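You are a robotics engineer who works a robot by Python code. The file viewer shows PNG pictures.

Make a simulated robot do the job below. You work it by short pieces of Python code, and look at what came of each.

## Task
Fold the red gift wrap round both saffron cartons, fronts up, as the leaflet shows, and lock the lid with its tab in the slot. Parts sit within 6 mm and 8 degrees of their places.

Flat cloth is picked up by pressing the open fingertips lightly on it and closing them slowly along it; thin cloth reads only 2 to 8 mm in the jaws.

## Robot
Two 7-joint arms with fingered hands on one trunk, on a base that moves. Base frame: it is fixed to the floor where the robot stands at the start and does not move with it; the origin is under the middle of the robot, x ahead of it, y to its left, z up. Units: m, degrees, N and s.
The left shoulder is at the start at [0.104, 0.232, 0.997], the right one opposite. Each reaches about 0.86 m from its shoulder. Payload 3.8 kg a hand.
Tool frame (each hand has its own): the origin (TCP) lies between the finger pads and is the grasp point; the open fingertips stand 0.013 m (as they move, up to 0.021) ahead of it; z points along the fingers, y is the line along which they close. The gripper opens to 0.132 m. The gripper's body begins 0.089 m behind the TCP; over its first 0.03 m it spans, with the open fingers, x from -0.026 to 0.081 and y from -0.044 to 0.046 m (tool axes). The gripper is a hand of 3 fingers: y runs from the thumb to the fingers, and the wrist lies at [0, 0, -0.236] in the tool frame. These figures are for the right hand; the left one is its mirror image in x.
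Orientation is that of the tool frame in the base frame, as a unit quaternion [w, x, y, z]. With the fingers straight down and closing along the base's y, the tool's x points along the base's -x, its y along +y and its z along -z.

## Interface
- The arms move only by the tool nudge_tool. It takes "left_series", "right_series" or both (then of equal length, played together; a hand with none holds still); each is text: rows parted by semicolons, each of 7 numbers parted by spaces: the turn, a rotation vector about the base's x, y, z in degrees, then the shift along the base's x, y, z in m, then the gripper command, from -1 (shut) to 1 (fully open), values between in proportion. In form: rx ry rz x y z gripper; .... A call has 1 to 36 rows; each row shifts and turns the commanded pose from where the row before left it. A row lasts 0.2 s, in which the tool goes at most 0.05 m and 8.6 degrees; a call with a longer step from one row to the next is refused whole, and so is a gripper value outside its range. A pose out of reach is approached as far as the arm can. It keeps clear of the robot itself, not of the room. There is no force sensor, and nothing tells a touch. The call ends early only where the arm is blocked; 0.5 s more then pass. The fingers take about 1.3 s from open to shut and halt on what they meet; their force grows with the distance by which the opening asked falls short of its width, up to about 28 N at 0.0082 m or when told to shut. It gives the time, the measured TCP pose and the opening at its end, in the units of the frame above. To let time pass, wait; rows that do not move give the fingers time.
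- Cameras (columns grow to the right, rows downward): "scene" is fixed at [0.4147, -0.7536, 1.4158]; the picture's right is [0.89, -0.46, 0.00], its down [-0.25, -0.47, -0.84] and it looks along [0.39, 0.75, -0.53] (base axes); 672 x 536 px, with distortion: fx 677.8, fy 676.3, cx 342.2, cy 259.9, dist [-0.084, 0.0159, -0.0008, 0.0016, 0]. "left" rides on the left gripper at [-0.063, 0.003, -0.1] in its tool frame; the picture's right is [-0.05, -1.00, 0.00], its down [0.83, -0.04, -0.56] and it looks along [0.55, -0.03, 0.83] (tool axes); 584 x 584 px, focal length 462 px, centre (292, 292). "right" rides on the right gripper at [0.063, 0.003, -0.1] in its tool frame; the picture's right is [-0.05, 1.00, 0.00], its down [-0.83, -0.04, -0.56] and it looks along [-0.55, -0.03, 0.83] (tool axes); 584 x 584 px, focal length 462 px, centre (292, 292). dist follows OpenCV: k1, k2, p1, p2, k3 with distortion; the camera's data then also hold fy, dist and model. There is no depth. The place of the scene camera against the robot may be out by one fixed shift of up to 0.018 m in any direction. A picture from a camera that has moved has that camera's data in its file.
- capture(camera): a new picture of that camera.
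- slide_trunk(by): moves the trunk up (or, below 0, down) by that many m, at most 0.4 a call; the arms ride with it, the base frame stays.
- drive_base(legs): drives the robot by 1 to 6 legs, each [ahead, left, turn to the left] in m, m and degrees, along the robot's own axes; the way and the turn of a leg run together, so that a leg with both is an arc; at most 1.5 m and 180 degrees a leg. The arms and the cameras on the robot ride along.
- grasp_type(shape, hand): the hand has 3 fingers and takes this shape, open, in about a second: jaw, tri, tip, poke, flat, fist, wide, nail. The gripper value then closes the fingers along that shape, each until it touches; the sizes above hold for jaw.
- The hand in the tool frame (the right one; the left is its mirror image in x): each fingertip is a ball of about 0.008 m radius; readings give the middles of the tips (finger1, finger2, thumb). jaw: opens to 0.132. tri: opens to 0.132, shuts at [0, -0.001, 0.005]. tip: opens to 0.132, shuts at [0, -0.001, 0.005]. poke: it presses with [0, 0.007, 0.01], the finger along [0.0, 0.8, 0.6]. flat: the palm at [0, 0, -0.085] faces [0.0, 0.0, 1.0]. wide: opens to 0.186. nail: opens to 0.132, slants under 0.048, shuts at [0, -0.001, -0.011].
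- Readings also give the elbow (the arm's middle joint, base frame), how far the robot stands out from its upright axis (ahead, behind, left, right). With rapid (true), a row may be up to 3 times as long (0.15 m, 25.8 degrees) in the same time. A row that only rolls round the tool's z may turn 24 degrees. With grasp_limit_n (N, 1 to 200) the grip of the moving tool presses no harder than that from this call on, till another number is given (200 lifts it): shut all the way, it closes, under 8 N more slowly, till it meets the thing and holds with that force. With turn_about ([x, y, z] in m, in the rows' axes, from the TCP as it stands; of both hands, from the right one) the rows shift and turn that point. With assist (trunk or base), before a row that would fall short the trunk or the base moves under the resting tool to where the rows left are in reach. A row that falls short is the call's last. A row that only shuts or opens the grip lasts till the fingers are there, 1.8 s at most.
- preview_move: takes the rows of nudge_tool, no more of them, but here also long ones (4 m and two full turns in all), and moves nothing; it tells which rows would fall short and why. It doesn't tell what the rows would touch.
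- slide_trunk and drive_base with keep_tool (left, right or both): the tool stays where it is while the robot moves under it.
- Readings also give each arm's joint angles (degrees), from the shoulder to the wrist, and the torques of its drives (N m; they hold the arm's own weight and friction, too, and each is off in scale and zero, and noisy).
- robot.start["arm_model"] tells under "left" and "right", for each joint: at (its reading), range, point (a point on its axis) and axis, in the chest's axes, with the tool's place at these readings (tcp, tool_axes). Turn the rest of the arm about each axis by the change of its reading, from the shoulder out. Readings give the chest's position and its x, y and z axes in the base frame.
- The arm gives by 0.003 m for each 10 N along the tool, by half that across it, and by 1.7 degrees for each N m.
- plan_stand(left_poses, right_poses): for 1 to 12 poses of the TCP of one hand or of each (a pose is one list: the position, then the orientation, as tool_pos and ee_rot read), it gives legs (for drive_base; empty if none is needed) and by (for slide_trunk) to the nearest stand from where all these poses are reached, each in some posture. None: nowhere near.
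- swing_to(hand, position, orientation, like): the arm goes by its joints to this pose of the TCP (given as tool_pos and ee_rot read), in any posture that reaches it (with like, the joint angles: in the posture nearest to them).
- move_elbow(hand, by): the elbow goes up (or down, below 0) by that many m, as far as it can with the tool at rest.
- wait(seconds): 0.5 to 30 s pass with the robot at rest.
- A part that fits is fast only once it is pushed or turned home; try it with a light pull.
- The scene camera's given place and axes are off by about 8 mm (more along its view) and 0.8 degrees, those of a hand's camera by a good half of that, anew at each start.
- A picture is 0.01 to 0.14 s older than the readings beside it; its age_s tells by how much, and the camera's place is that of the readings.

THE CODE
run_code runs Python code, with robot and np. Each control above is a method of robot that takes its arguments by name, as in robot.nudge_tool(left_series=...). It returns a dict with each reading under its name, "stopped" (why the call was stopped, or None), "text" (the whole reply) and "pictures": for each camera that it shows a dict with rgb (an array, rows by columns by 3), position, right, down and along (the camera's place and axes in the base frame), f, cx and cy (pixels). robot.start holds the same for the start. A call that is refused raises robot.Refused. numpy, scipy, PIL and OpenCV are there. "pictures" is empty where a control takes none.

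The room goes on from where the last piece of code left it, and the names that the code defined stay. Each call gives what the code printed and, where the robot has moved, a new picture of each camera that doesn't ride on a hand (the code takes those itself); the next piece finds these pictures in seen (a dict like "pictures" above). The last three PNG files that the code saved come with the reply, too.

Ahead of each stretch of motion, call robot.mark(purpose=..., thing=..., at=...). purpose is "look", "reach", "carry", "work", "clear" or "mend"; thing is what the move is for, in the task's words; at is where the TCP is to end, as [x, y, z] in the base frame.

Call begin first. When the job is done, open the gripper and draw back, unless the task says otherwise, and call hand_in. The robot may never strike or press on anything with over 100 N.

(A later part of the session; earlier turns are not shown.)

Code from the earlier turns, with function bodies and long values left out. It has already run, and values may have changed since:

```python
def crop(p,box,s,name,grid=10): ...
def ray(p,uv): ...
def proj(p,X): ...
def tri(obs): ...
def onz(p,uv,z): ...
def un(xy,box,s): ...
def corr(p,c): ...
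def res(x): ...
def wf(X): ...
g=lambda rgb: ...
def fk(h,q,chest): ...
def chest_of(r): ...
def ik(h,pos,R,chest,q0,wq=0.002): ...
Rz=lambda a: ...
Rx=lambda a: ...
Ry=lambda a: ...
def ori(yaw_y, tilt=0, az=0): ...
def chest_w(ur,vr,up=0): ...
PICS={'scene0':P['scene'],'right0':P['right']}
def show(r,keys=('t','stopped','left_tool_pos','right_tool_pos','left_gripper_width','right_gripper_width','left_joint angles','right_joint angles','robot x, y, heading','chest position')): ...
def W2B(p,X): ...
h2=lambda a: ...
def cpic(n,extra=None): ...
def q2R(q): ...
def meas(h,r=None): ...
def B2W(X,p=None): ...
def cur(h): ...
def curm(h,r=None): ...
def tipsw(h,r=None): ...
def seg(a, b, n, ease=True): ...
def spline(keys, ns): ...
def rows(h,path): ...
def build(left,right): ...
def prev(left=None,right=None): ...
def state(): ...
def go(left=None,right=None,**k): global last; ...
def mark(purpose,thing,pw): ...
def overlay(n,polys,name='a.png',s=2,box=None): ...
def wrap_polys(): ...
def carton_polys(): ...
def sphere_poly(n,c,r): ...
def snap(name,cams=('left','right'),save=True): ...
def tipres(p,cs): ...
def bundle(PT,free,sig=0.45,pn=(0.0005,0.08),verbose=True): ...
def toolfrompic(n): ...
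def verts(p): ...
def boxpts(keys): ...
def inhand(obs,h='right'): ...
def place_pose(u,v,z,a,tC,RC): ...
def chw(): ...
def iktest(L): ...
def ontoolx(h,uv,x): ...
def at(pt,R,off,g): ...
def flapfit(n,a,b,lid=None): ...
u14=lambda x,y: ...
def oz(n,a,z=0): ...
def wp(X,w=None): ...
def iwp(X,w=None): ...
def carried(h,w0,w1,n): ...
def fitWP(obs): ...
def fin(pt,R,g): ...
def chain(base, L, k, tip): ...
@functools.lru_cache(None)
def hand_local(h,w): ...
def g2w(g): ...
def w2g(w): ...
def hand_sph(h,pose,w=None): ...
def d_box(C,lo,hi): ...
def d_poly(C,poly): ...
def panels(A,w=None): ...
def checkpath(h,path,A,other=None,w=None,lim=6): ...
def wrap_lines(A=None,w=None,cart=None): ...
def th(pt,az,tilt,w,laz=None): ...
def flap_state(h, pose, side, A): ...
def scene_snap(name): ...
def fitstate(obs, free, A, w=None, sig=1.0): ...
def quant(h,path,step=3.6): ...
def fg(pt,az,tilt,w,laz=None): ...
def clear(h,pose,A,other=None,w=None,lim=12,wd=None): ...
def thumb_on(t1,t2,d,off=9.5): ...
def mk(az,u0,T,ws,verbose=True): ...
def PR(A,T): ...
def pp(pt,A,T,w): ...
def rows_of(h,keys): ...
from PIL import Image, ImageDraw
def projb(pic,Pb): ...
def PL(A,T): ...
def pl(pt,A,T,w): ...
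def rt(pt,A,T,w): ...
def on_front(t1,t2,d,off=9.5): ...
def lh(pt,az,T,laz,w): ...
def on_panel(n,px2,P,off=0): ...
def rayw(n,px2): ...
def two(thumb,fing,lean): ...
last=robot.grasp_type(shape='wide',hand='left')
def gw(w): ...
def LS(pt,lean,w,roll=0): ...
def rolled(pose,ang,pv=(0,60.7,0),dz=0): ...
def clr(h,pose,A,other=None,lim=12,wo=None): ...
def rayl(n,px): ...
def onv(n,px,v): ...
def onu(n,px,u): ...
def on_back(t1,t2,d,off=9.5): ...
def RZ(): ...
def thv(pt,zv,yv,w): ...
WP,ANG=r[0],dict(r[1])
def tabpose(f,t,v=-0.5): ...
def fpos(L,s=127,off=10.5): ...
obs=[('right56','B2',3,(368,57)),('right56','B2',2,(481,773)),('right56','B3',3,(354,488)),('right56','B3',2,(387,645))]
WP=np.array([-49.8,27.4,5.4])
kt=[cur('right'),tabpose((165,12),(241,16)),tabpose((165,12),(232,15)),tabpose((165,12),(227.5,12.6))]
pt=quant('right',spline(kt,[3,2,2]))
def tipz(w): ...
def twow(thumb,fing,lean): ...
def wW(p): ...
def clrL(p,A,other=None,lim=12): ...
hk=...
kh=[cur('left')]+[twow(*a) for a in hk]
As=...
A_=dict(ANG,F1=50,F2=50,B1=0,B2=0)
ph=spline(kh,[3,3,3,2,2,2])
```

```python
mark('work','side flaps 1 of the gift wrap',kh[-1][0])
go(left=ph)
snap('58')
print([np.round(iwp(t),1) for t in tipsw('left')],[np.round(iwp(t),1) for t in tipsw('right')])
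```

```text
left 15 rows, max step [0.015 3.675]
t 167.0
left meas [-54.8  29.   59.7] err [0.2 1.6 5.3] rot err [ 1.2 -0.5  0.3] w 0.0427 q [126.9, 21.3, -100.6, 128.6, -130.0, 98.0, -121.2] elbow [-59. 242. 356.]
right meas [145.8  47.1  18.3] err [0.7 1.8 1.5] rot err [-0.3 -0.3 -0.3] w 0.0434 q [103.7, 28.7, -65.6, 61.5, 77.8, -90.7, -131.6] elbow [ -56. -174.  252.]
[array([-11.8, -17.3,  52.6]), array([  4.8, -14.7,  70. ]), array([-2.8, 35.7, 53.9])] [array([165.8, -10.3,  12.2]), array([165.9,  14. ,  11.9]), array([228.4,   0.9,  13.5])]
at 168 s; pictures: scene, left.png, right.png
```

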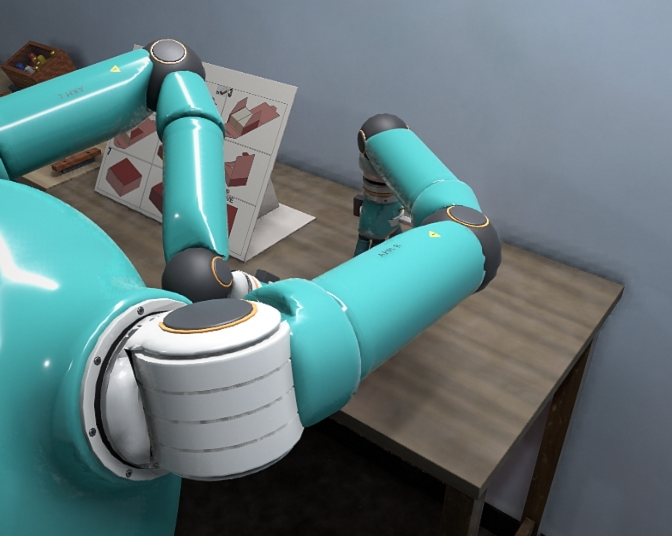

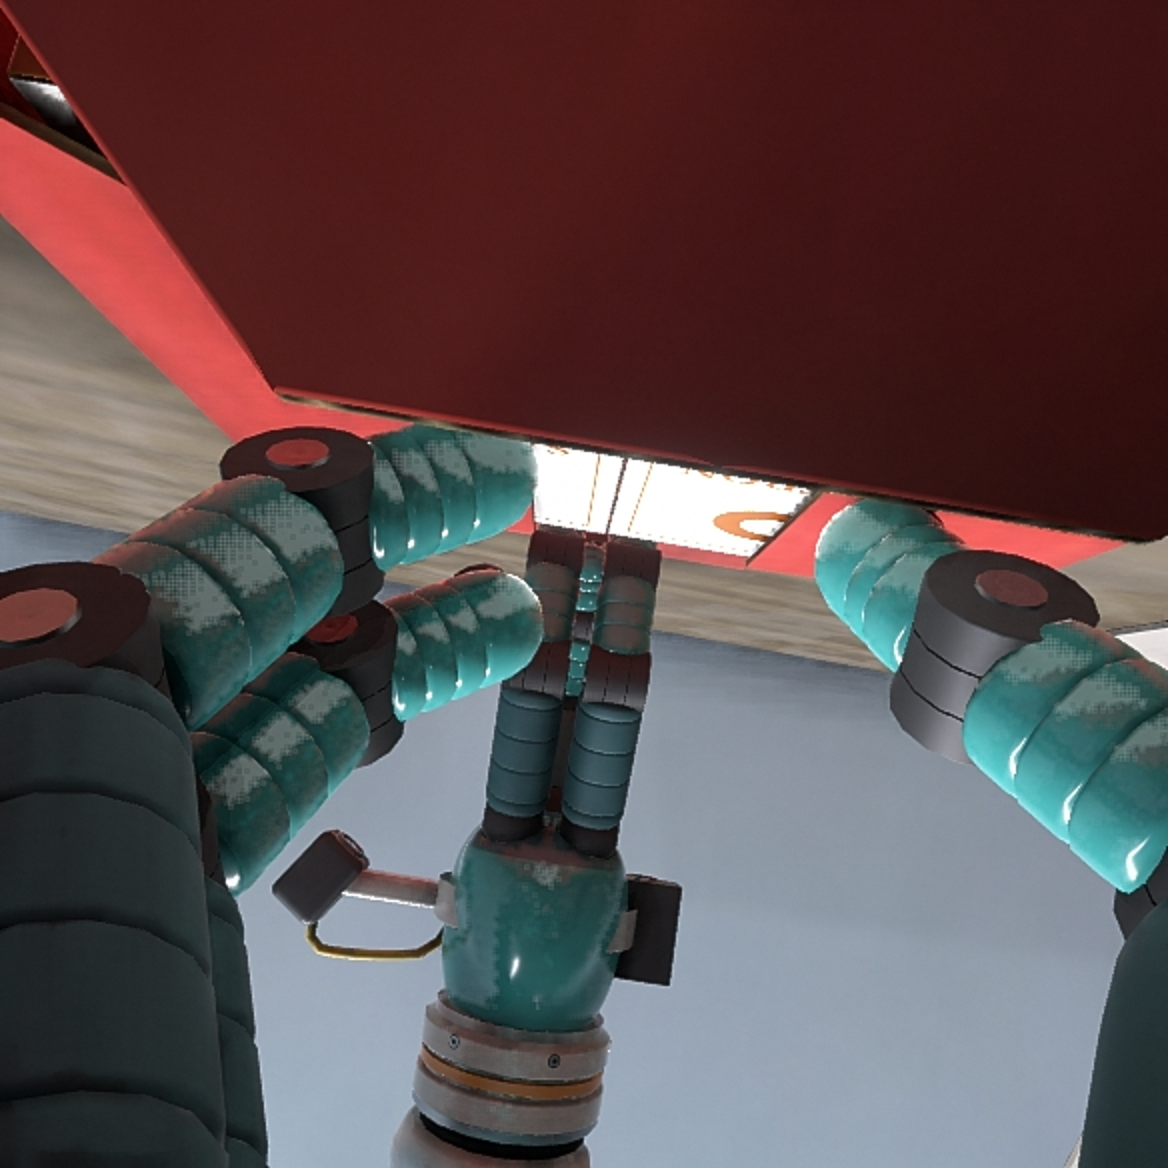

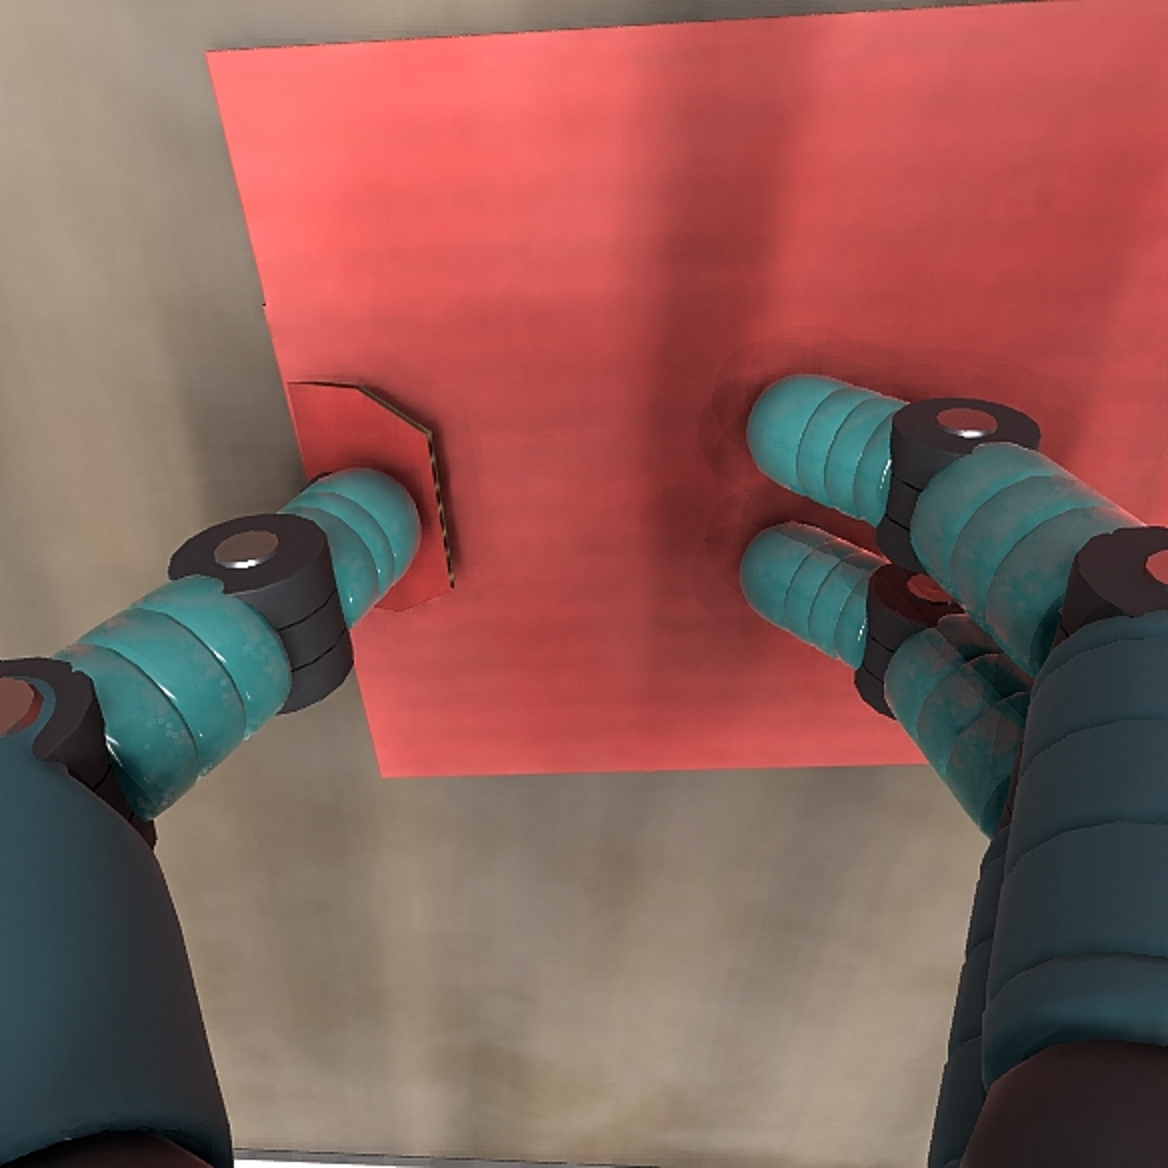

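```python
im=Image.fromarray(PICS['left58']['rgb']).crop((240,200,584,330)).resize((1376,520),Image.BICUBIC); im.save('a.png')
for p_ in [(748,563),(820,492)]: print(p_,[np.round(iwp(oz('left58',p_,z_)),1) for z_ in (39.5,44)])
for p_ in [(608,535),(626,458)]: print('seam',np.round(iwp(oz('left58',p_,38.3)),1))
for p_ in [(0,215),(235,440),(535,530)]: print('R',np.round(iwp(oz('left58',p_,42)),1))
for p_,v_ in [((275,390),-17.5),((1150,540),17.5)]: print('F2',np.round(onv('left58',p_,v_),1))
print(last['left_fingertips'],last['left_joint torques'])
overlay('left58',wrap_lines(dict(ANG,L1=90,L2=93,R1=90,R2=93,F1=50,F2=50,B1=0,B2=0,B3=160)),'b.png',s=2)
```

```text
(748, 563) [array([62.8, 31.2, 39.5]), array([44. , 27.8, 44. ])]
(820, 492) [array([10.5, 31. , 39.5]), array([-3. , 27.6, 44. ])]
seam [64.   2.  38.3]
seam [13.4  1.6 38.3]
R [-38.  -63.2  42. ]
R [ 26.9 -62.4  42. ]
R [ 54.8 -12.5  42. ]
F2 [-80.4 -17.5  69.5]
F2 [-90.3  17.5  73. ]
[[-0.0117, 0.0183, 0.0015], [0.0125, 0.0179, 0.0012], [0.0004, -0.0341, 0.0026]] [14.02, 1.31, 3.77, -0.46, -0.44, -1.54, 0.26]
at 168 s; pictures: a.png, b.png
```

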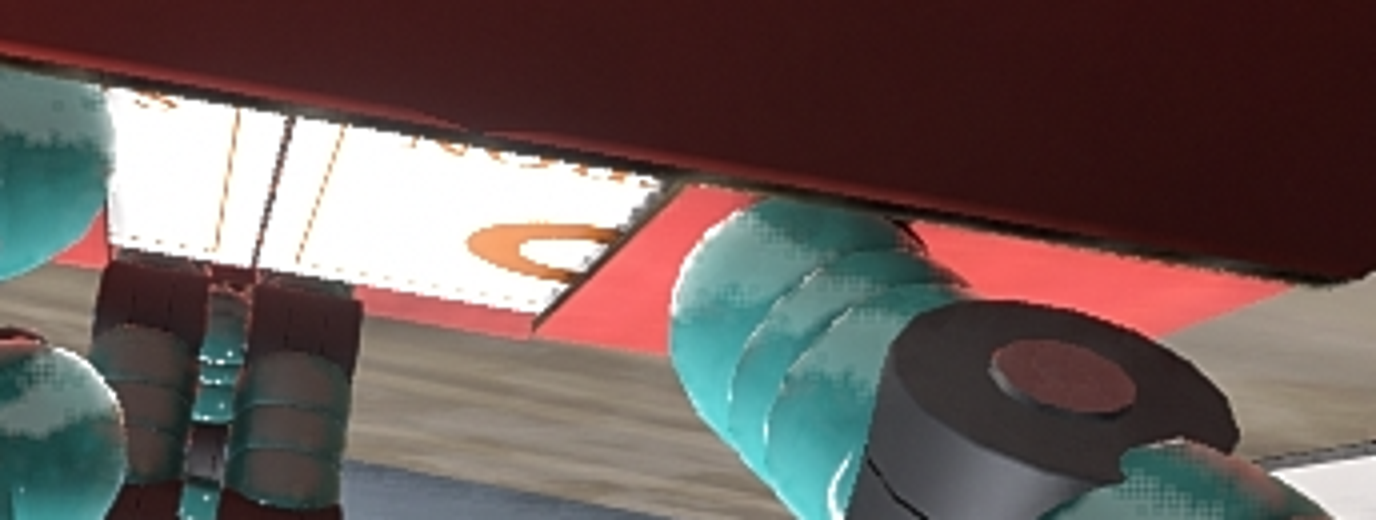

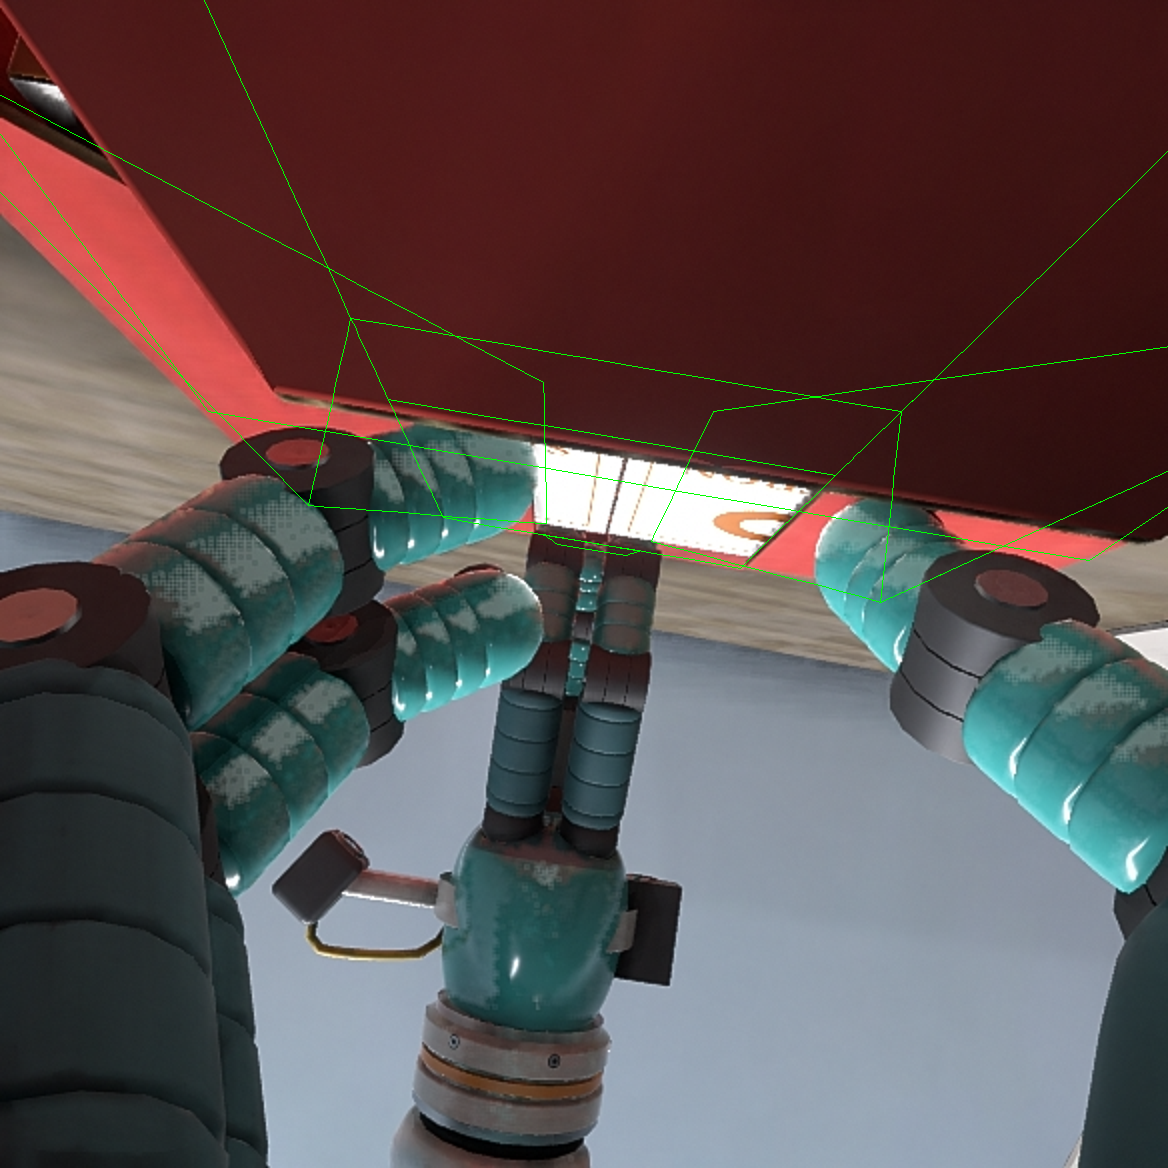

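```python
r0=cur('right'); Yv=r0[1][:,1]
r1=(r0[0]-Yv*17+[0,0,1.5],r0[1],w2g(80))
mark('clear','tab of the gift wrap',r1[0])
go(right=seg(r0,r1,3,False))
snap('59',cams=('right',))
```

```text
right 3 rows, max step [0.006 0.   ]
t 168.7
left meas [-55.1  28.7  57.6] err [-0.1  1.3  3.2] rot err [-0.  -0.1  0.3] w 0.0442 q [126.5, 21.8, -100.6, 129.0, -130.9, 97.4, -120.4] elbow [-58. 246. 358.]
right meas [164.1  48.8  18.8] err [2.1 1.8 0.3] rot err [-0.3 -0.1 -0.3] w 0.0786 q [105.3, 25.8, -65.5, 53.8, 77.8, -90.3, -136.1] elbow [ -57. -157.  258.]
at 169 s; pictures: scene, right.png
```

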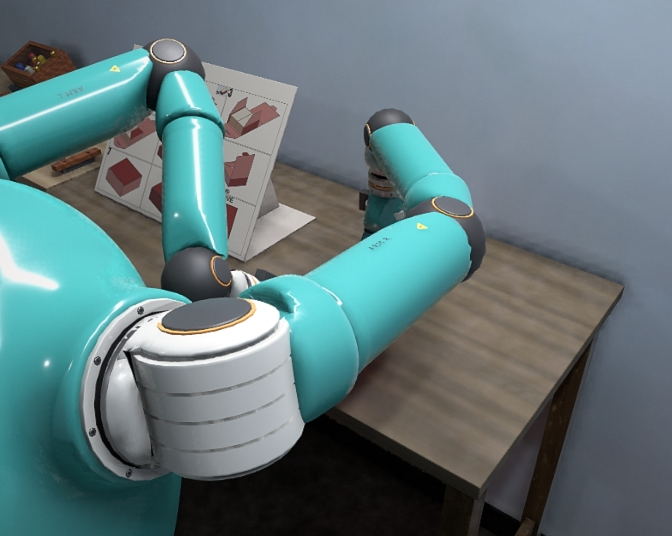

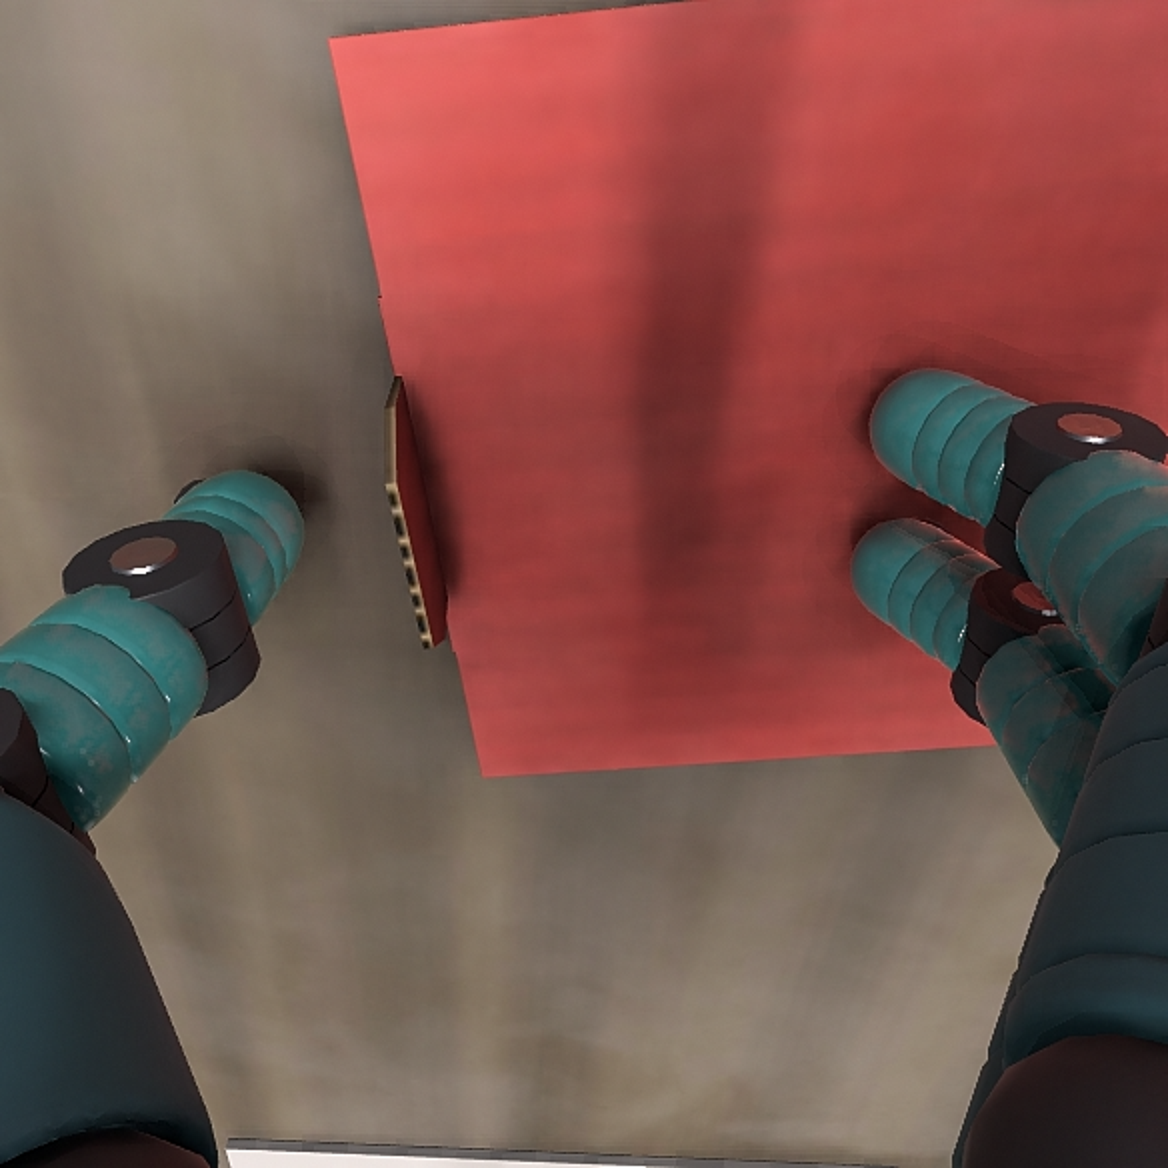

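```python
obs=[('right59','B2',3,(329,39)),('right59','B2',2,(483,777)),('right59','B3',3,(391,486)),('right59','B3',2,(426,647))]
r=fitstate(obs,['B3'],dict(ANG,B1=0.5,B2=-0.5,B3=90))
snap('59',cams=('left',))
print([np.round(iwp(t),1) for t in tipsw('left')],last['left_fingertips'])
```

```text
WP [-48.6  19.5   7.6] {'B3': 94.0} res [ 0.3  1.5 -0.3 -1.1 -0.7 -1.3  0.6 -0.2]
[array([ -9.3, -31.8,  50.1]), array([  7.4, -25.1,  66.7]), array([-2. , 31.7, 50. ])] [[-0.0118, 0.0321, 0.0056], [0.0124, 0.028, 0.0053], [0.0001, -0.0307, 0.0046]]
at 169 s; pictures: left.png
```

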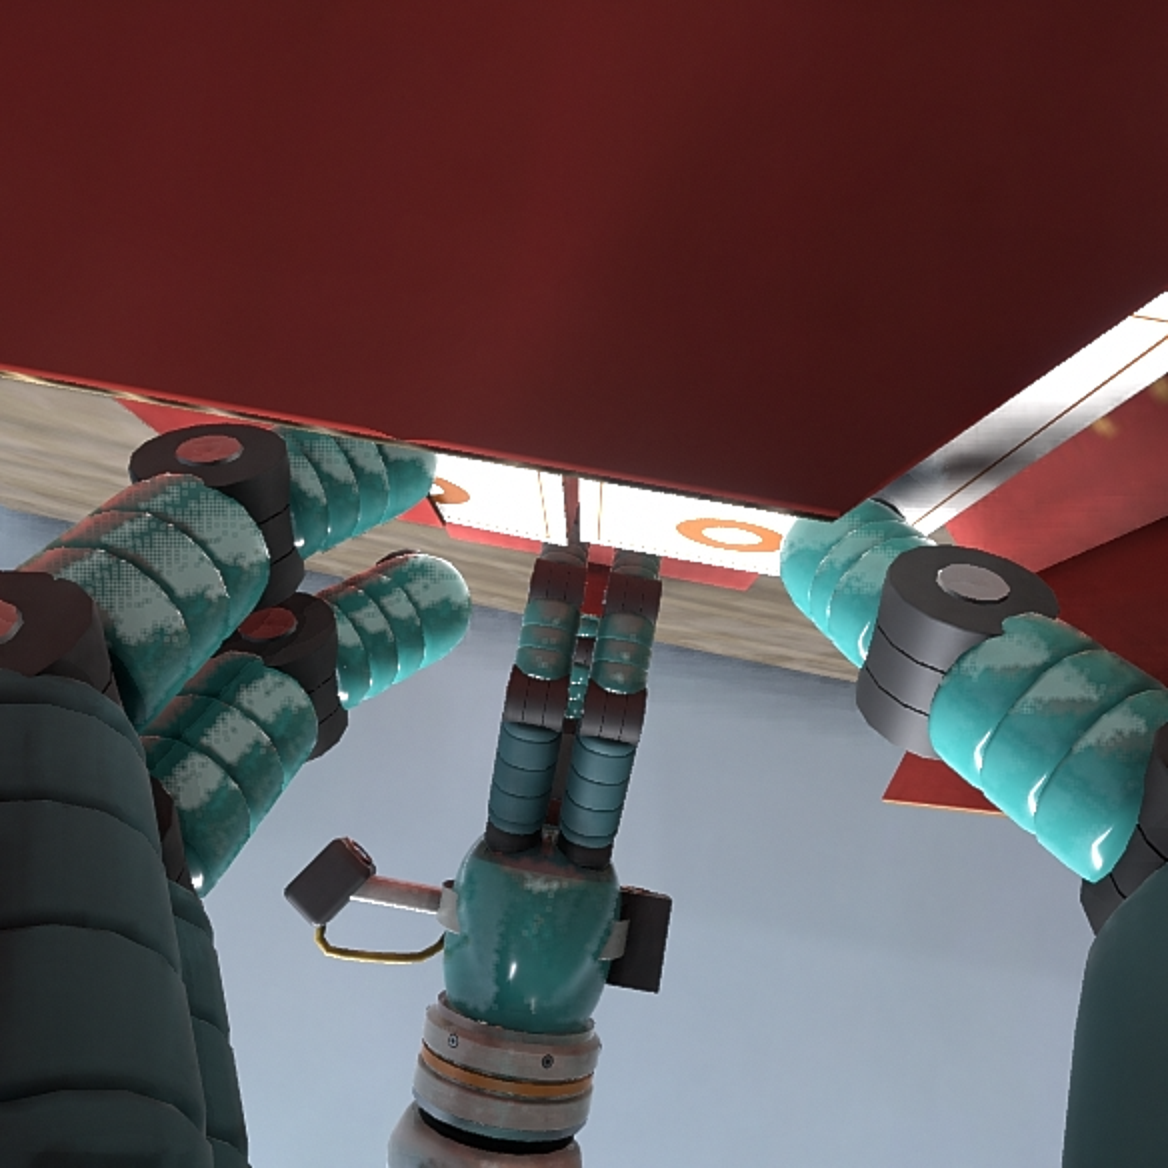

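```python
obs=[('right59','B2',3,(329,39)),('right59','B2',2,(483,777)),('right59','B3',3,(391,486)),('right59','B3',2,(426,647)),
     ('left59','L2',2,(883,800)),('left59','R2',2,(443,528)),('left59','F2',2,(836,518))]
r=fitstate(obs,['B3','L1','L2','R1','R2','F1','F2'],dict(ANG,B1=0.5,B2=-0.5,B3=94,L1=55,L2=65,R1=82,R2=100,F1=50,F2=52))
WP,ANG=r[0],dict(r[1]); y=WP[2]
for k_ in ('L2','R2','F2'): print(k_,np.round([iwp(p) for p in panels(ANG)[k_]],1).tolist())
print([np.round(iwp(t),1) for t in tipsw('left')])
for n_,p_ in [('seamR',(563,474)),('seamL',(581,477)),('seamR',(567,542)),('seamL',(580,543)),('ringL',(729,534)),('Ledge',(1168,378)),('Ledge',(920,535))]: print(n_,np.round(iwp(oz('left59',p_,38.3)),1))
overlay('left59',wrap_lines(ANG),'b.png',s=2)
```

```text
WP [-48.6  19.6   7.6] {'B3': 94.0, 'L1': 50.6, 'L2': 61.8, 'R1': 69.1, 'R2': 108.7, 'F1': 50.2, 'F2': 38.0} res [ 0.3  1.5 -0.3 -1.1 -0.7 -1.3  0.6 -0.2 -0.  -0.   0.   0.  -0.  -0. ]
L2 [[-65.7, 87.0, 32.7], [65.7, 87.0, 32.7], [57.7, 68.1, 78.6], [-13.8, 68.1, 78.6]]
R2 [[-65.7, -75.3, 39.5], [65.7, -75.3, 39.5], [57.7, -25.6, 41.4], [-13.8, -25.6, 41.4]]
F2 [[-93.4, -60.2, 33.2], [-93.4, 60.2, 33.2], [-94.7, 17.5, 73.6], [-94.7, -17.5, 73.6]]
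[array([-10.7, -23.5,  50.1]), array([  6.3, -17.4,  66.7]), array([-0.9, 39.7, 50. ])]
seamR [18.3 -0.6 38.3]
seamL [18.1  2.2 38.3]
seamR [63.9 -0.9 38.3]
seamL [62.8  1.9 38.3]
ringL [36.  28.9 38.3]
Ledge [-42.8  57.7  38.3]
Ledge [17.3 56.1 38.3]
at 169 s; pictures: b.png
```

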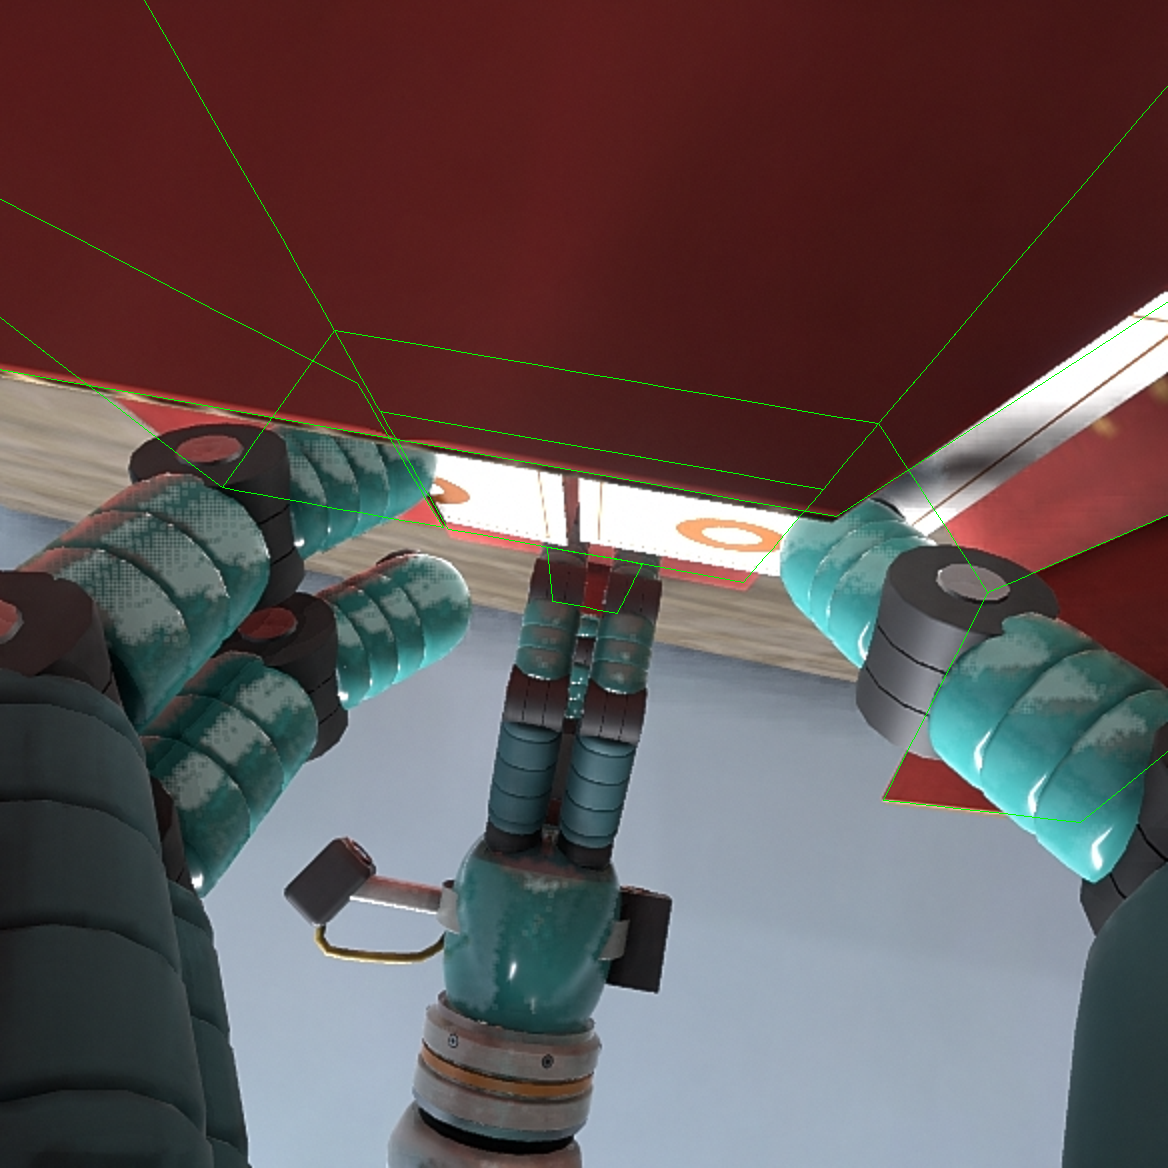

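```python
hk=[([-6,42,92],[-6,-30,101],36),([0,100,88],[0,-98,94],22),([3,100,30],[3,-98,31],15),([2,82,33],[2,-81,36],27),([0,68,35.5],[0,-66,42],40)]
kh=[cur('left')]+[twow(*a) for a in hk]
ph=spline(kh,[3,5,3,3,3]); print([round(wW(p_),1) for p_ in ph])
A_=dict(ANG,R1=52,R2=62,L1=51,L2=62,B1=28,B2=2)
for i,p_ in enumerate(ph): print(i,{k:v for k,v in clrL(p_,A_ if i<12 else dict(A_,L1=90,R1=95),lim=14).items() if k[0] in 'Ft' or (i<4 and k in('L2','R2'))})
r0=cur('right')
kr=[r0,(r0[0]+[-4,0,70],r0[1],r0[2]),thv([262,-5,150],[0.12,0.05,-0.99],[-1,0,0],92)]
pr=quant('right',spline(kr,[4,4])); pr+= [pr[-1]]*(len(ph)+1-len(pr))
ph2=ph+[(ph[-1][0],ph[-1][1],gw(90))]
for al,b1 in ((55,80),(50,78),(45,76)): print(al,{k:v for k,v in clrL(kh[-1],dict(A_,B1=b1,B2=180-al-b1,B3=94),lim=30).items() if k[0]=='B'})
out=prev(left=ph2,right=pr)
```

```text
[43.6, 48.6, 55.6, 73.4, 105.1, 140.5, 169.2, 181.1, 181.1, 181.1, 181.0, 174.3, 159.8, 146.0, 135.8, 126.1, 117.2]
0 {'L2': (4.8, 'thumb')}
1 {}
2 {}
3 {'L2': (12.0, 'thumb')}
4 {}
5 {}
6 {}
7 {}
8 {}
9 {}
10 {'table': (3.9, 'finger')}
11 {'table': (7.4, 'finger')}
12 {}
13 {}
14 {}
15 {'F2': (13.5, 'cam')}
16 {'F2': (13.5, 'cam')}
55 {}
50 {'B3': (22.4, 'finger')}
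45 {'B2': (27.9, 'finger'), 'B3': (16.6, 'finger')}
left 18 rows, max step [0.028 4.381]
right 18 rows, max step [0.019 1.82 ]
every row is in reach
left fingertips at the last pose, as now bent (base frame): [[0.74, -0.129, 0.813], [0.752, -0.116, 0.829], [0.712, -0.073, 0.819]]
right fingertips at the last pose, as now bent (base frame): [[0.875, -0.024, 0.916], [0.862, -0.004, 0.917], [0.949, 0.037, 0.929]]
at 169 s; pictures: scene
```

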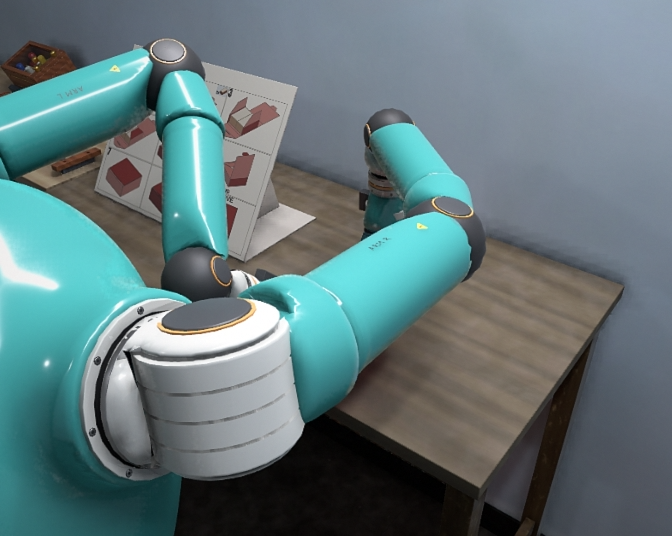

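```python
ph=spline(kh,[3,6,3,3,3])
for i,w_ in enumerate((46,51,56)): ph[i]=(ph[i][0],ph[i][1],gw(w_))
ph=[(p_[0],p_[1],gw(181) if wW(p_)>178 else p_[2]) for p_ in ph]
print([round(wW(p_),1) for p_ in ph])
ph2=ph+[(ph[-1][0],ph[-1][1],gw(90))]
pr=quant('right',spline(kr,[4,4])); pr+= [pr[-1]]*(len(ph2)-len(pr))
mark('mend','side flaps 1 of the gift wrap',kh[-1][0])
go(left=ph2,right=pr,grasp_limit_n=14)
snap('60')
print([np.round(iwp(t),1) for t in tipsw('left')],last['left_fingertips'])
```

```text
[46.0, 51.0, 56.0, 69.8, 94.4, 123.7, 151.7, 172.8, 181.0, 181.0, 181.0, 181.0, 174.3, 159.8, 146.0, 135.8, 126.1, 117.2]
left 19 rows, max step [0.028 4.381]
right 19 rows, max step [0.019 1.82 ]
t 177.9
left meas [-50.2  21.6  46.2] err [1.4 1.3 4. ] rot err [ 0.1 -0.2  0.3] w 0.0966 q [125.2, 20.2, -98.9, 121.6, -123.5, 94.3, -127.5] elbow [-61. 238. 354.]
right meas [158.3  41.8 146.9] err [ 1.2 -0.5 -0.5] rot err [-0.3 -0.1 -0.2] w 0.0904 q [111.7, 34.7, -59.3, 67.3, 80.9, -96.8, -132.1] elbow [ -56. -195.  317.]
[array([ -7.3, -62. ,  37.2]), array([ 11.7, -44.3,  51.7]), array([ 2. , 61.2, 40. ])] [[-0.0126, 0.0637, 0.0051], [0.0119, 0.0468, 0.0057], [0.0005, -0.0591, 0.0049]]
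at 179 s; pictures: scene, left.png, right.png
```

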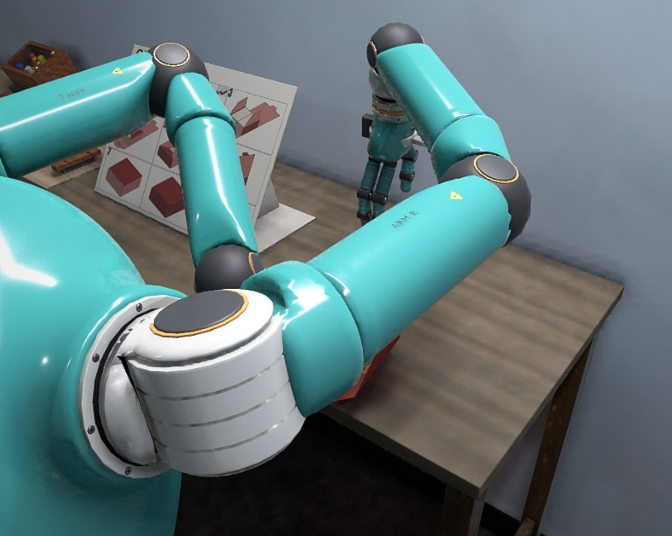

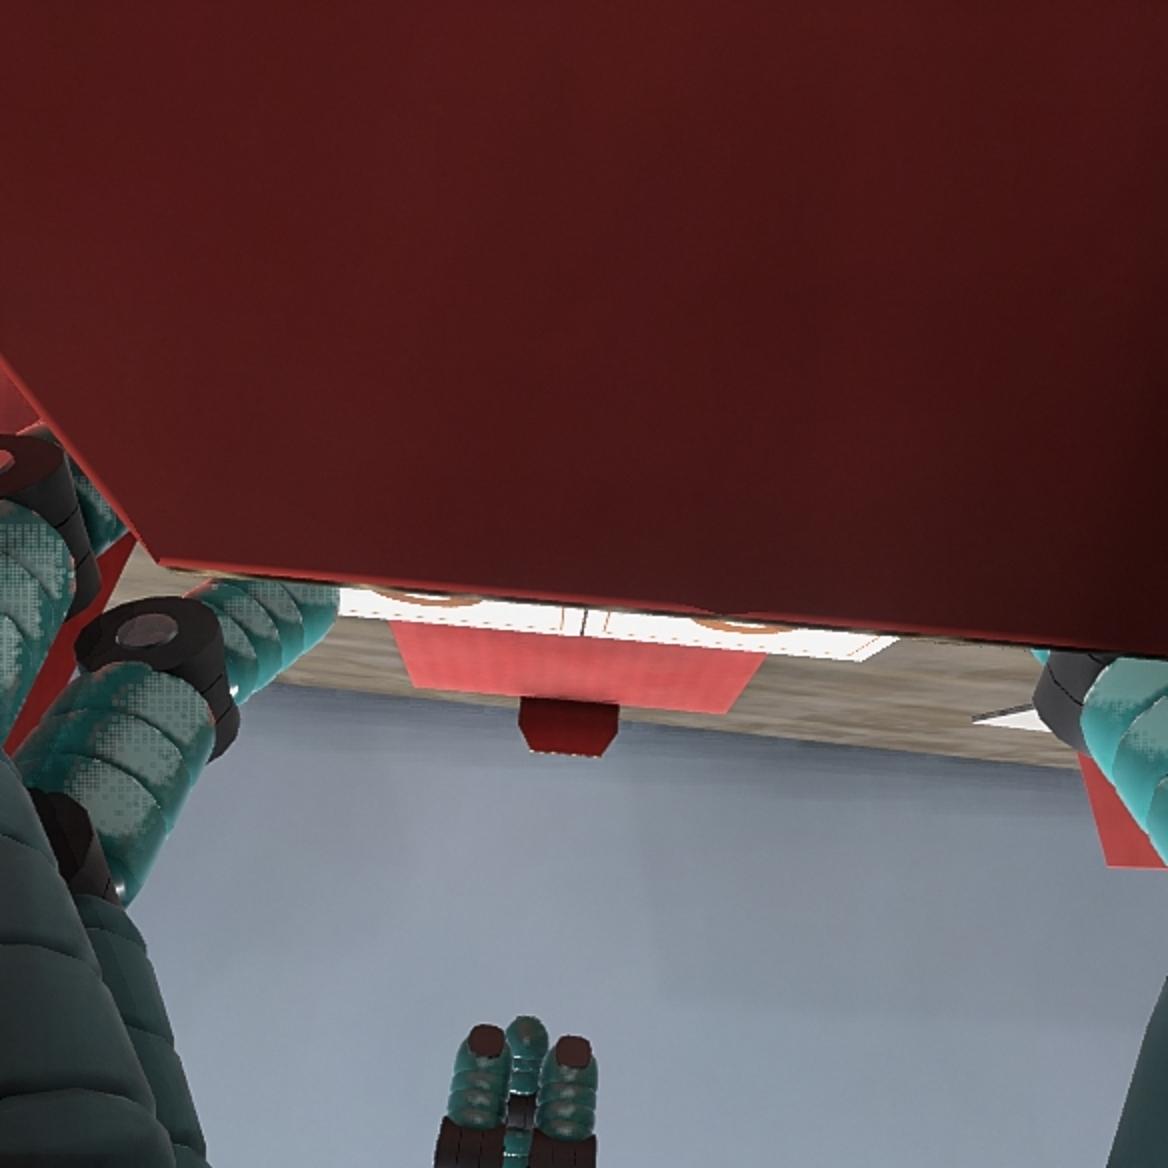

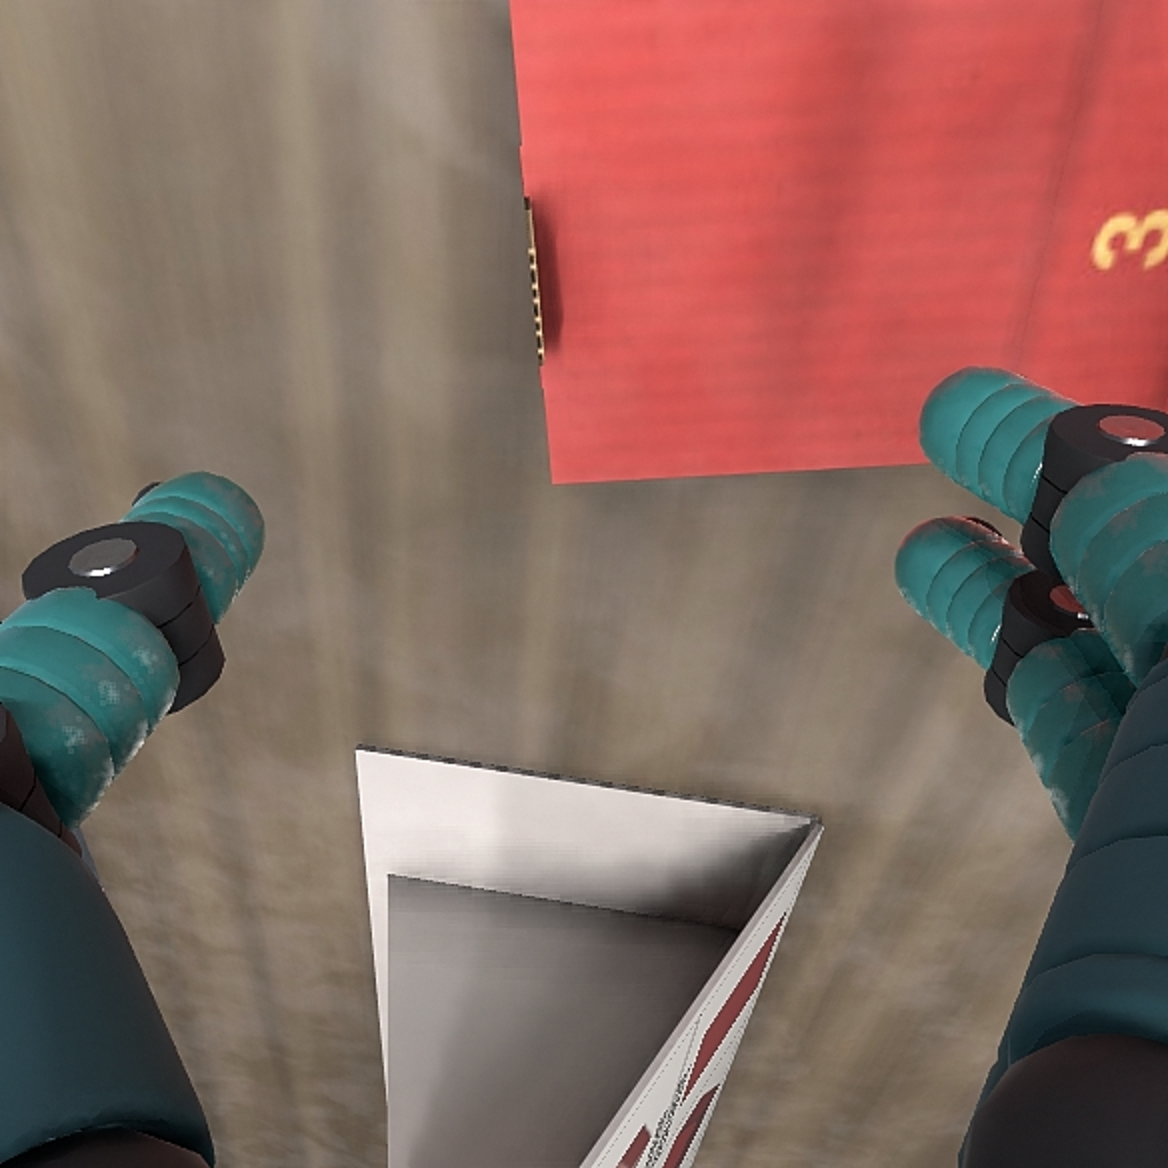

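```python
print(last['text'][:400]); print(last['stopped'])
obs=[('right60','B2',2,(552,484)),('right60','B3',3,(531,250)),('right60','B3',2,(541,362)),
     ('left60','B2',3,(413,687)),('left60','B2',2,(726,712)),('left60','B3',3,(530,751)),('left60','B3',2,(601,756)),('left60','L2',2,(1108,866)),('left60','F2',3,(158,564))]
r=fitstate(obs,['B1','B3','L1','L2','F1','F2'],dict(ANG,B1=8,B2=0,B3=94,L1=45,L2=60))
WPn,An=r
WPo=WP.copy(); WP=WPn; y=WP[2]
for n_,p_ in [('seam',(582,636)),('Lcorner',(858,660)),('back',(340,615)),('Ledge',(898,637))]: print(n_,np.round(iwp(oz('left60',p_,38.3)),1))
print([np.round(iwp(t),1) for t in tipsw('left')])
for k_ in ('L2','F2','B2'): print(k_,np.round([iwp(p) for p in panels(An)[k_]],1).tolist())
```

```text
t: 177.9
left_tool_pos: [0.7273, -0.0974, 0.8262]
left_ee_rot: [-0.076, 0.898, 0.274, 0.336]
left_gripper_width: 0.0966
left_shape: wide
left_fingertips: [[-0.0126, 0.0637, 0.0051], [0.0119, 0.0468, 0.0057], [0.0005, -0.0591, 0.0049]]
left_joint angles: [125.2, 20.2, -98.9, 121.6, -123.5, 94.3, -127.5]
left_joint torques: [19.71, 3.85, 4.64, -0.43, -0.51, 0.34, 0.05]
left_elbow: [0.6255, 0.094, 1.
None
WP [-48.2  16.8   8.2] {'B1': 7.8, 'B3': 94.8, 'L1': 36.0, 'L2': 46.8, 'F1': 48.6, 'F2': 64.7} res [-0.1  0.6 -0.2  0.6  0.2 -0.6 -0.  -0.7 -0.   0.2  0.  -0.2 -0.7  0.3 -0.  -0.  -0.   0. ]
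seam [65.2  2.4 38.3]
Lcorner [65.3 58.1 38.3]
back [ 65.2 -46.3  38.3]
Ledge [44.2 58.6 38.3]
[array([ -7.9, -59.1,  37.2]), array([ 11.3, -41.6,  51.7]), array([ 2.7, 63.9, 40. ])]
L2 [[-65.7, 94.4, 24.9], [65.7, 94.4, 24.9], [57.7, 100.6, 74.1], [-13.8, 100.6, 74.1]]
F2 [[-94.3, -60.2, 32.5], [-94.3, 60.2, 32.5], [-78.4, 17.5, 69.6], [-78.4, -17.5, 69.6]]
B2 [[111.8, -60.2, 6.3], [111.8, 60.2, 6.3], [236.4, 60.2, 23.4], [236.4, -60.2, 23.4]]
at 179 s; pictures: none, as the robot has not moved
```

```python
ANG=dict(An,R1=38,R2=50,L1=38,L2=50,F1=50,F2=45)
l0=cur('left')
la=(l0[0],l0[1],gw(112))
kl=[la,twow([-14,62,72],[-14,-66,78],34),twow([-14,72,112],[-14,-72,116],18)]
pl_=[la]+spline(kl,[3,3])
pl_=[pl_[0]]+[(p_[0],p_[1],gw(112)) for p_ in pl_[1:4]]+[(p_[0],p_[1],gw(w_)) for p_,w_ in zip(pl_[4:],(112,119,127))]
kr=[cur('right'),thv([250,-72,125],[0.12,0.42,-0.9],[-0.9,0.3,0.2],106),thv([245,-108,70],[0.1,0.82,-0.55],[-0.55,0.5,0.65],122),rt([240,-112,30],80,72,130)]
pr=quant('right',spline(kr,[5,6,6]))
for i,p_ in enumerate(pr):
    c=clear('right',p_,ANG,lim=12)
    if c: print(i,c)
pl2=pl_+[pl_[-1]]*(len(pr)-len(pl_))
out=prev(left=pl2,right=pr)
if 'every row' in out['text']:
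    mark('mend','side flaps 1 of the gift wrap',pl_[-1][0])
    go(left=pl2,right=pr)
    snap('61'); 
    print([np.round(iwp(t),1) for t in tipsw('left')],last['left_fingertips'])
```

```text
left 17 rows, max step [0.014 5.353]
right 17 rows, max step [0.012 8.058]
every row is in reach
left fingertips at the last pose, as now bent (base frame): [[0.745, -0.168, 0.893], [0.755, -0.141, 0.899], [0.687, -0.059, 0.894]]
right fingertips at the last pose, as now bent (base frame): [[0.967, -0.028, 0.932], [0.989, -0.018, 0.932], [0.992, -0.056, 0.829]]
left 17 rows, max step [0.014 5.353]
right 17 rows, max step [0.012 8.058]
t 184.5
left meas [-63.8  15.4 121.9] err [-0.3  0.7  3.6] rot err [ 0.1 -0.2  0.2] w 0.1268 q [127.5, 31.7, -81.2, 115.7, -95.6, 88.5, -148.9] elbow [-62. 297. 390.]
right meas [207.4 -38.9 102.9] err [1.5 1.6 1. ] rot err [-0.   0.1  0.4] w 0.1306 q [83.7, 39.9, -29.0, 39.2, 123.4, -82.7, -86.8] elbow [ -94. -273.  192.]
[array([-26.1, -71.9, 114.8]), array([ -2. , -72.4, 123.1]), array([-14.6,  73.6, 116.2])] [[-0.013, 0.0725, 0.0052], [0.0125, 0.0733, 0.0049], [0.0, -0.0729, 0.004]]
at 184 s; pictures: scene, left.png, right.png
```

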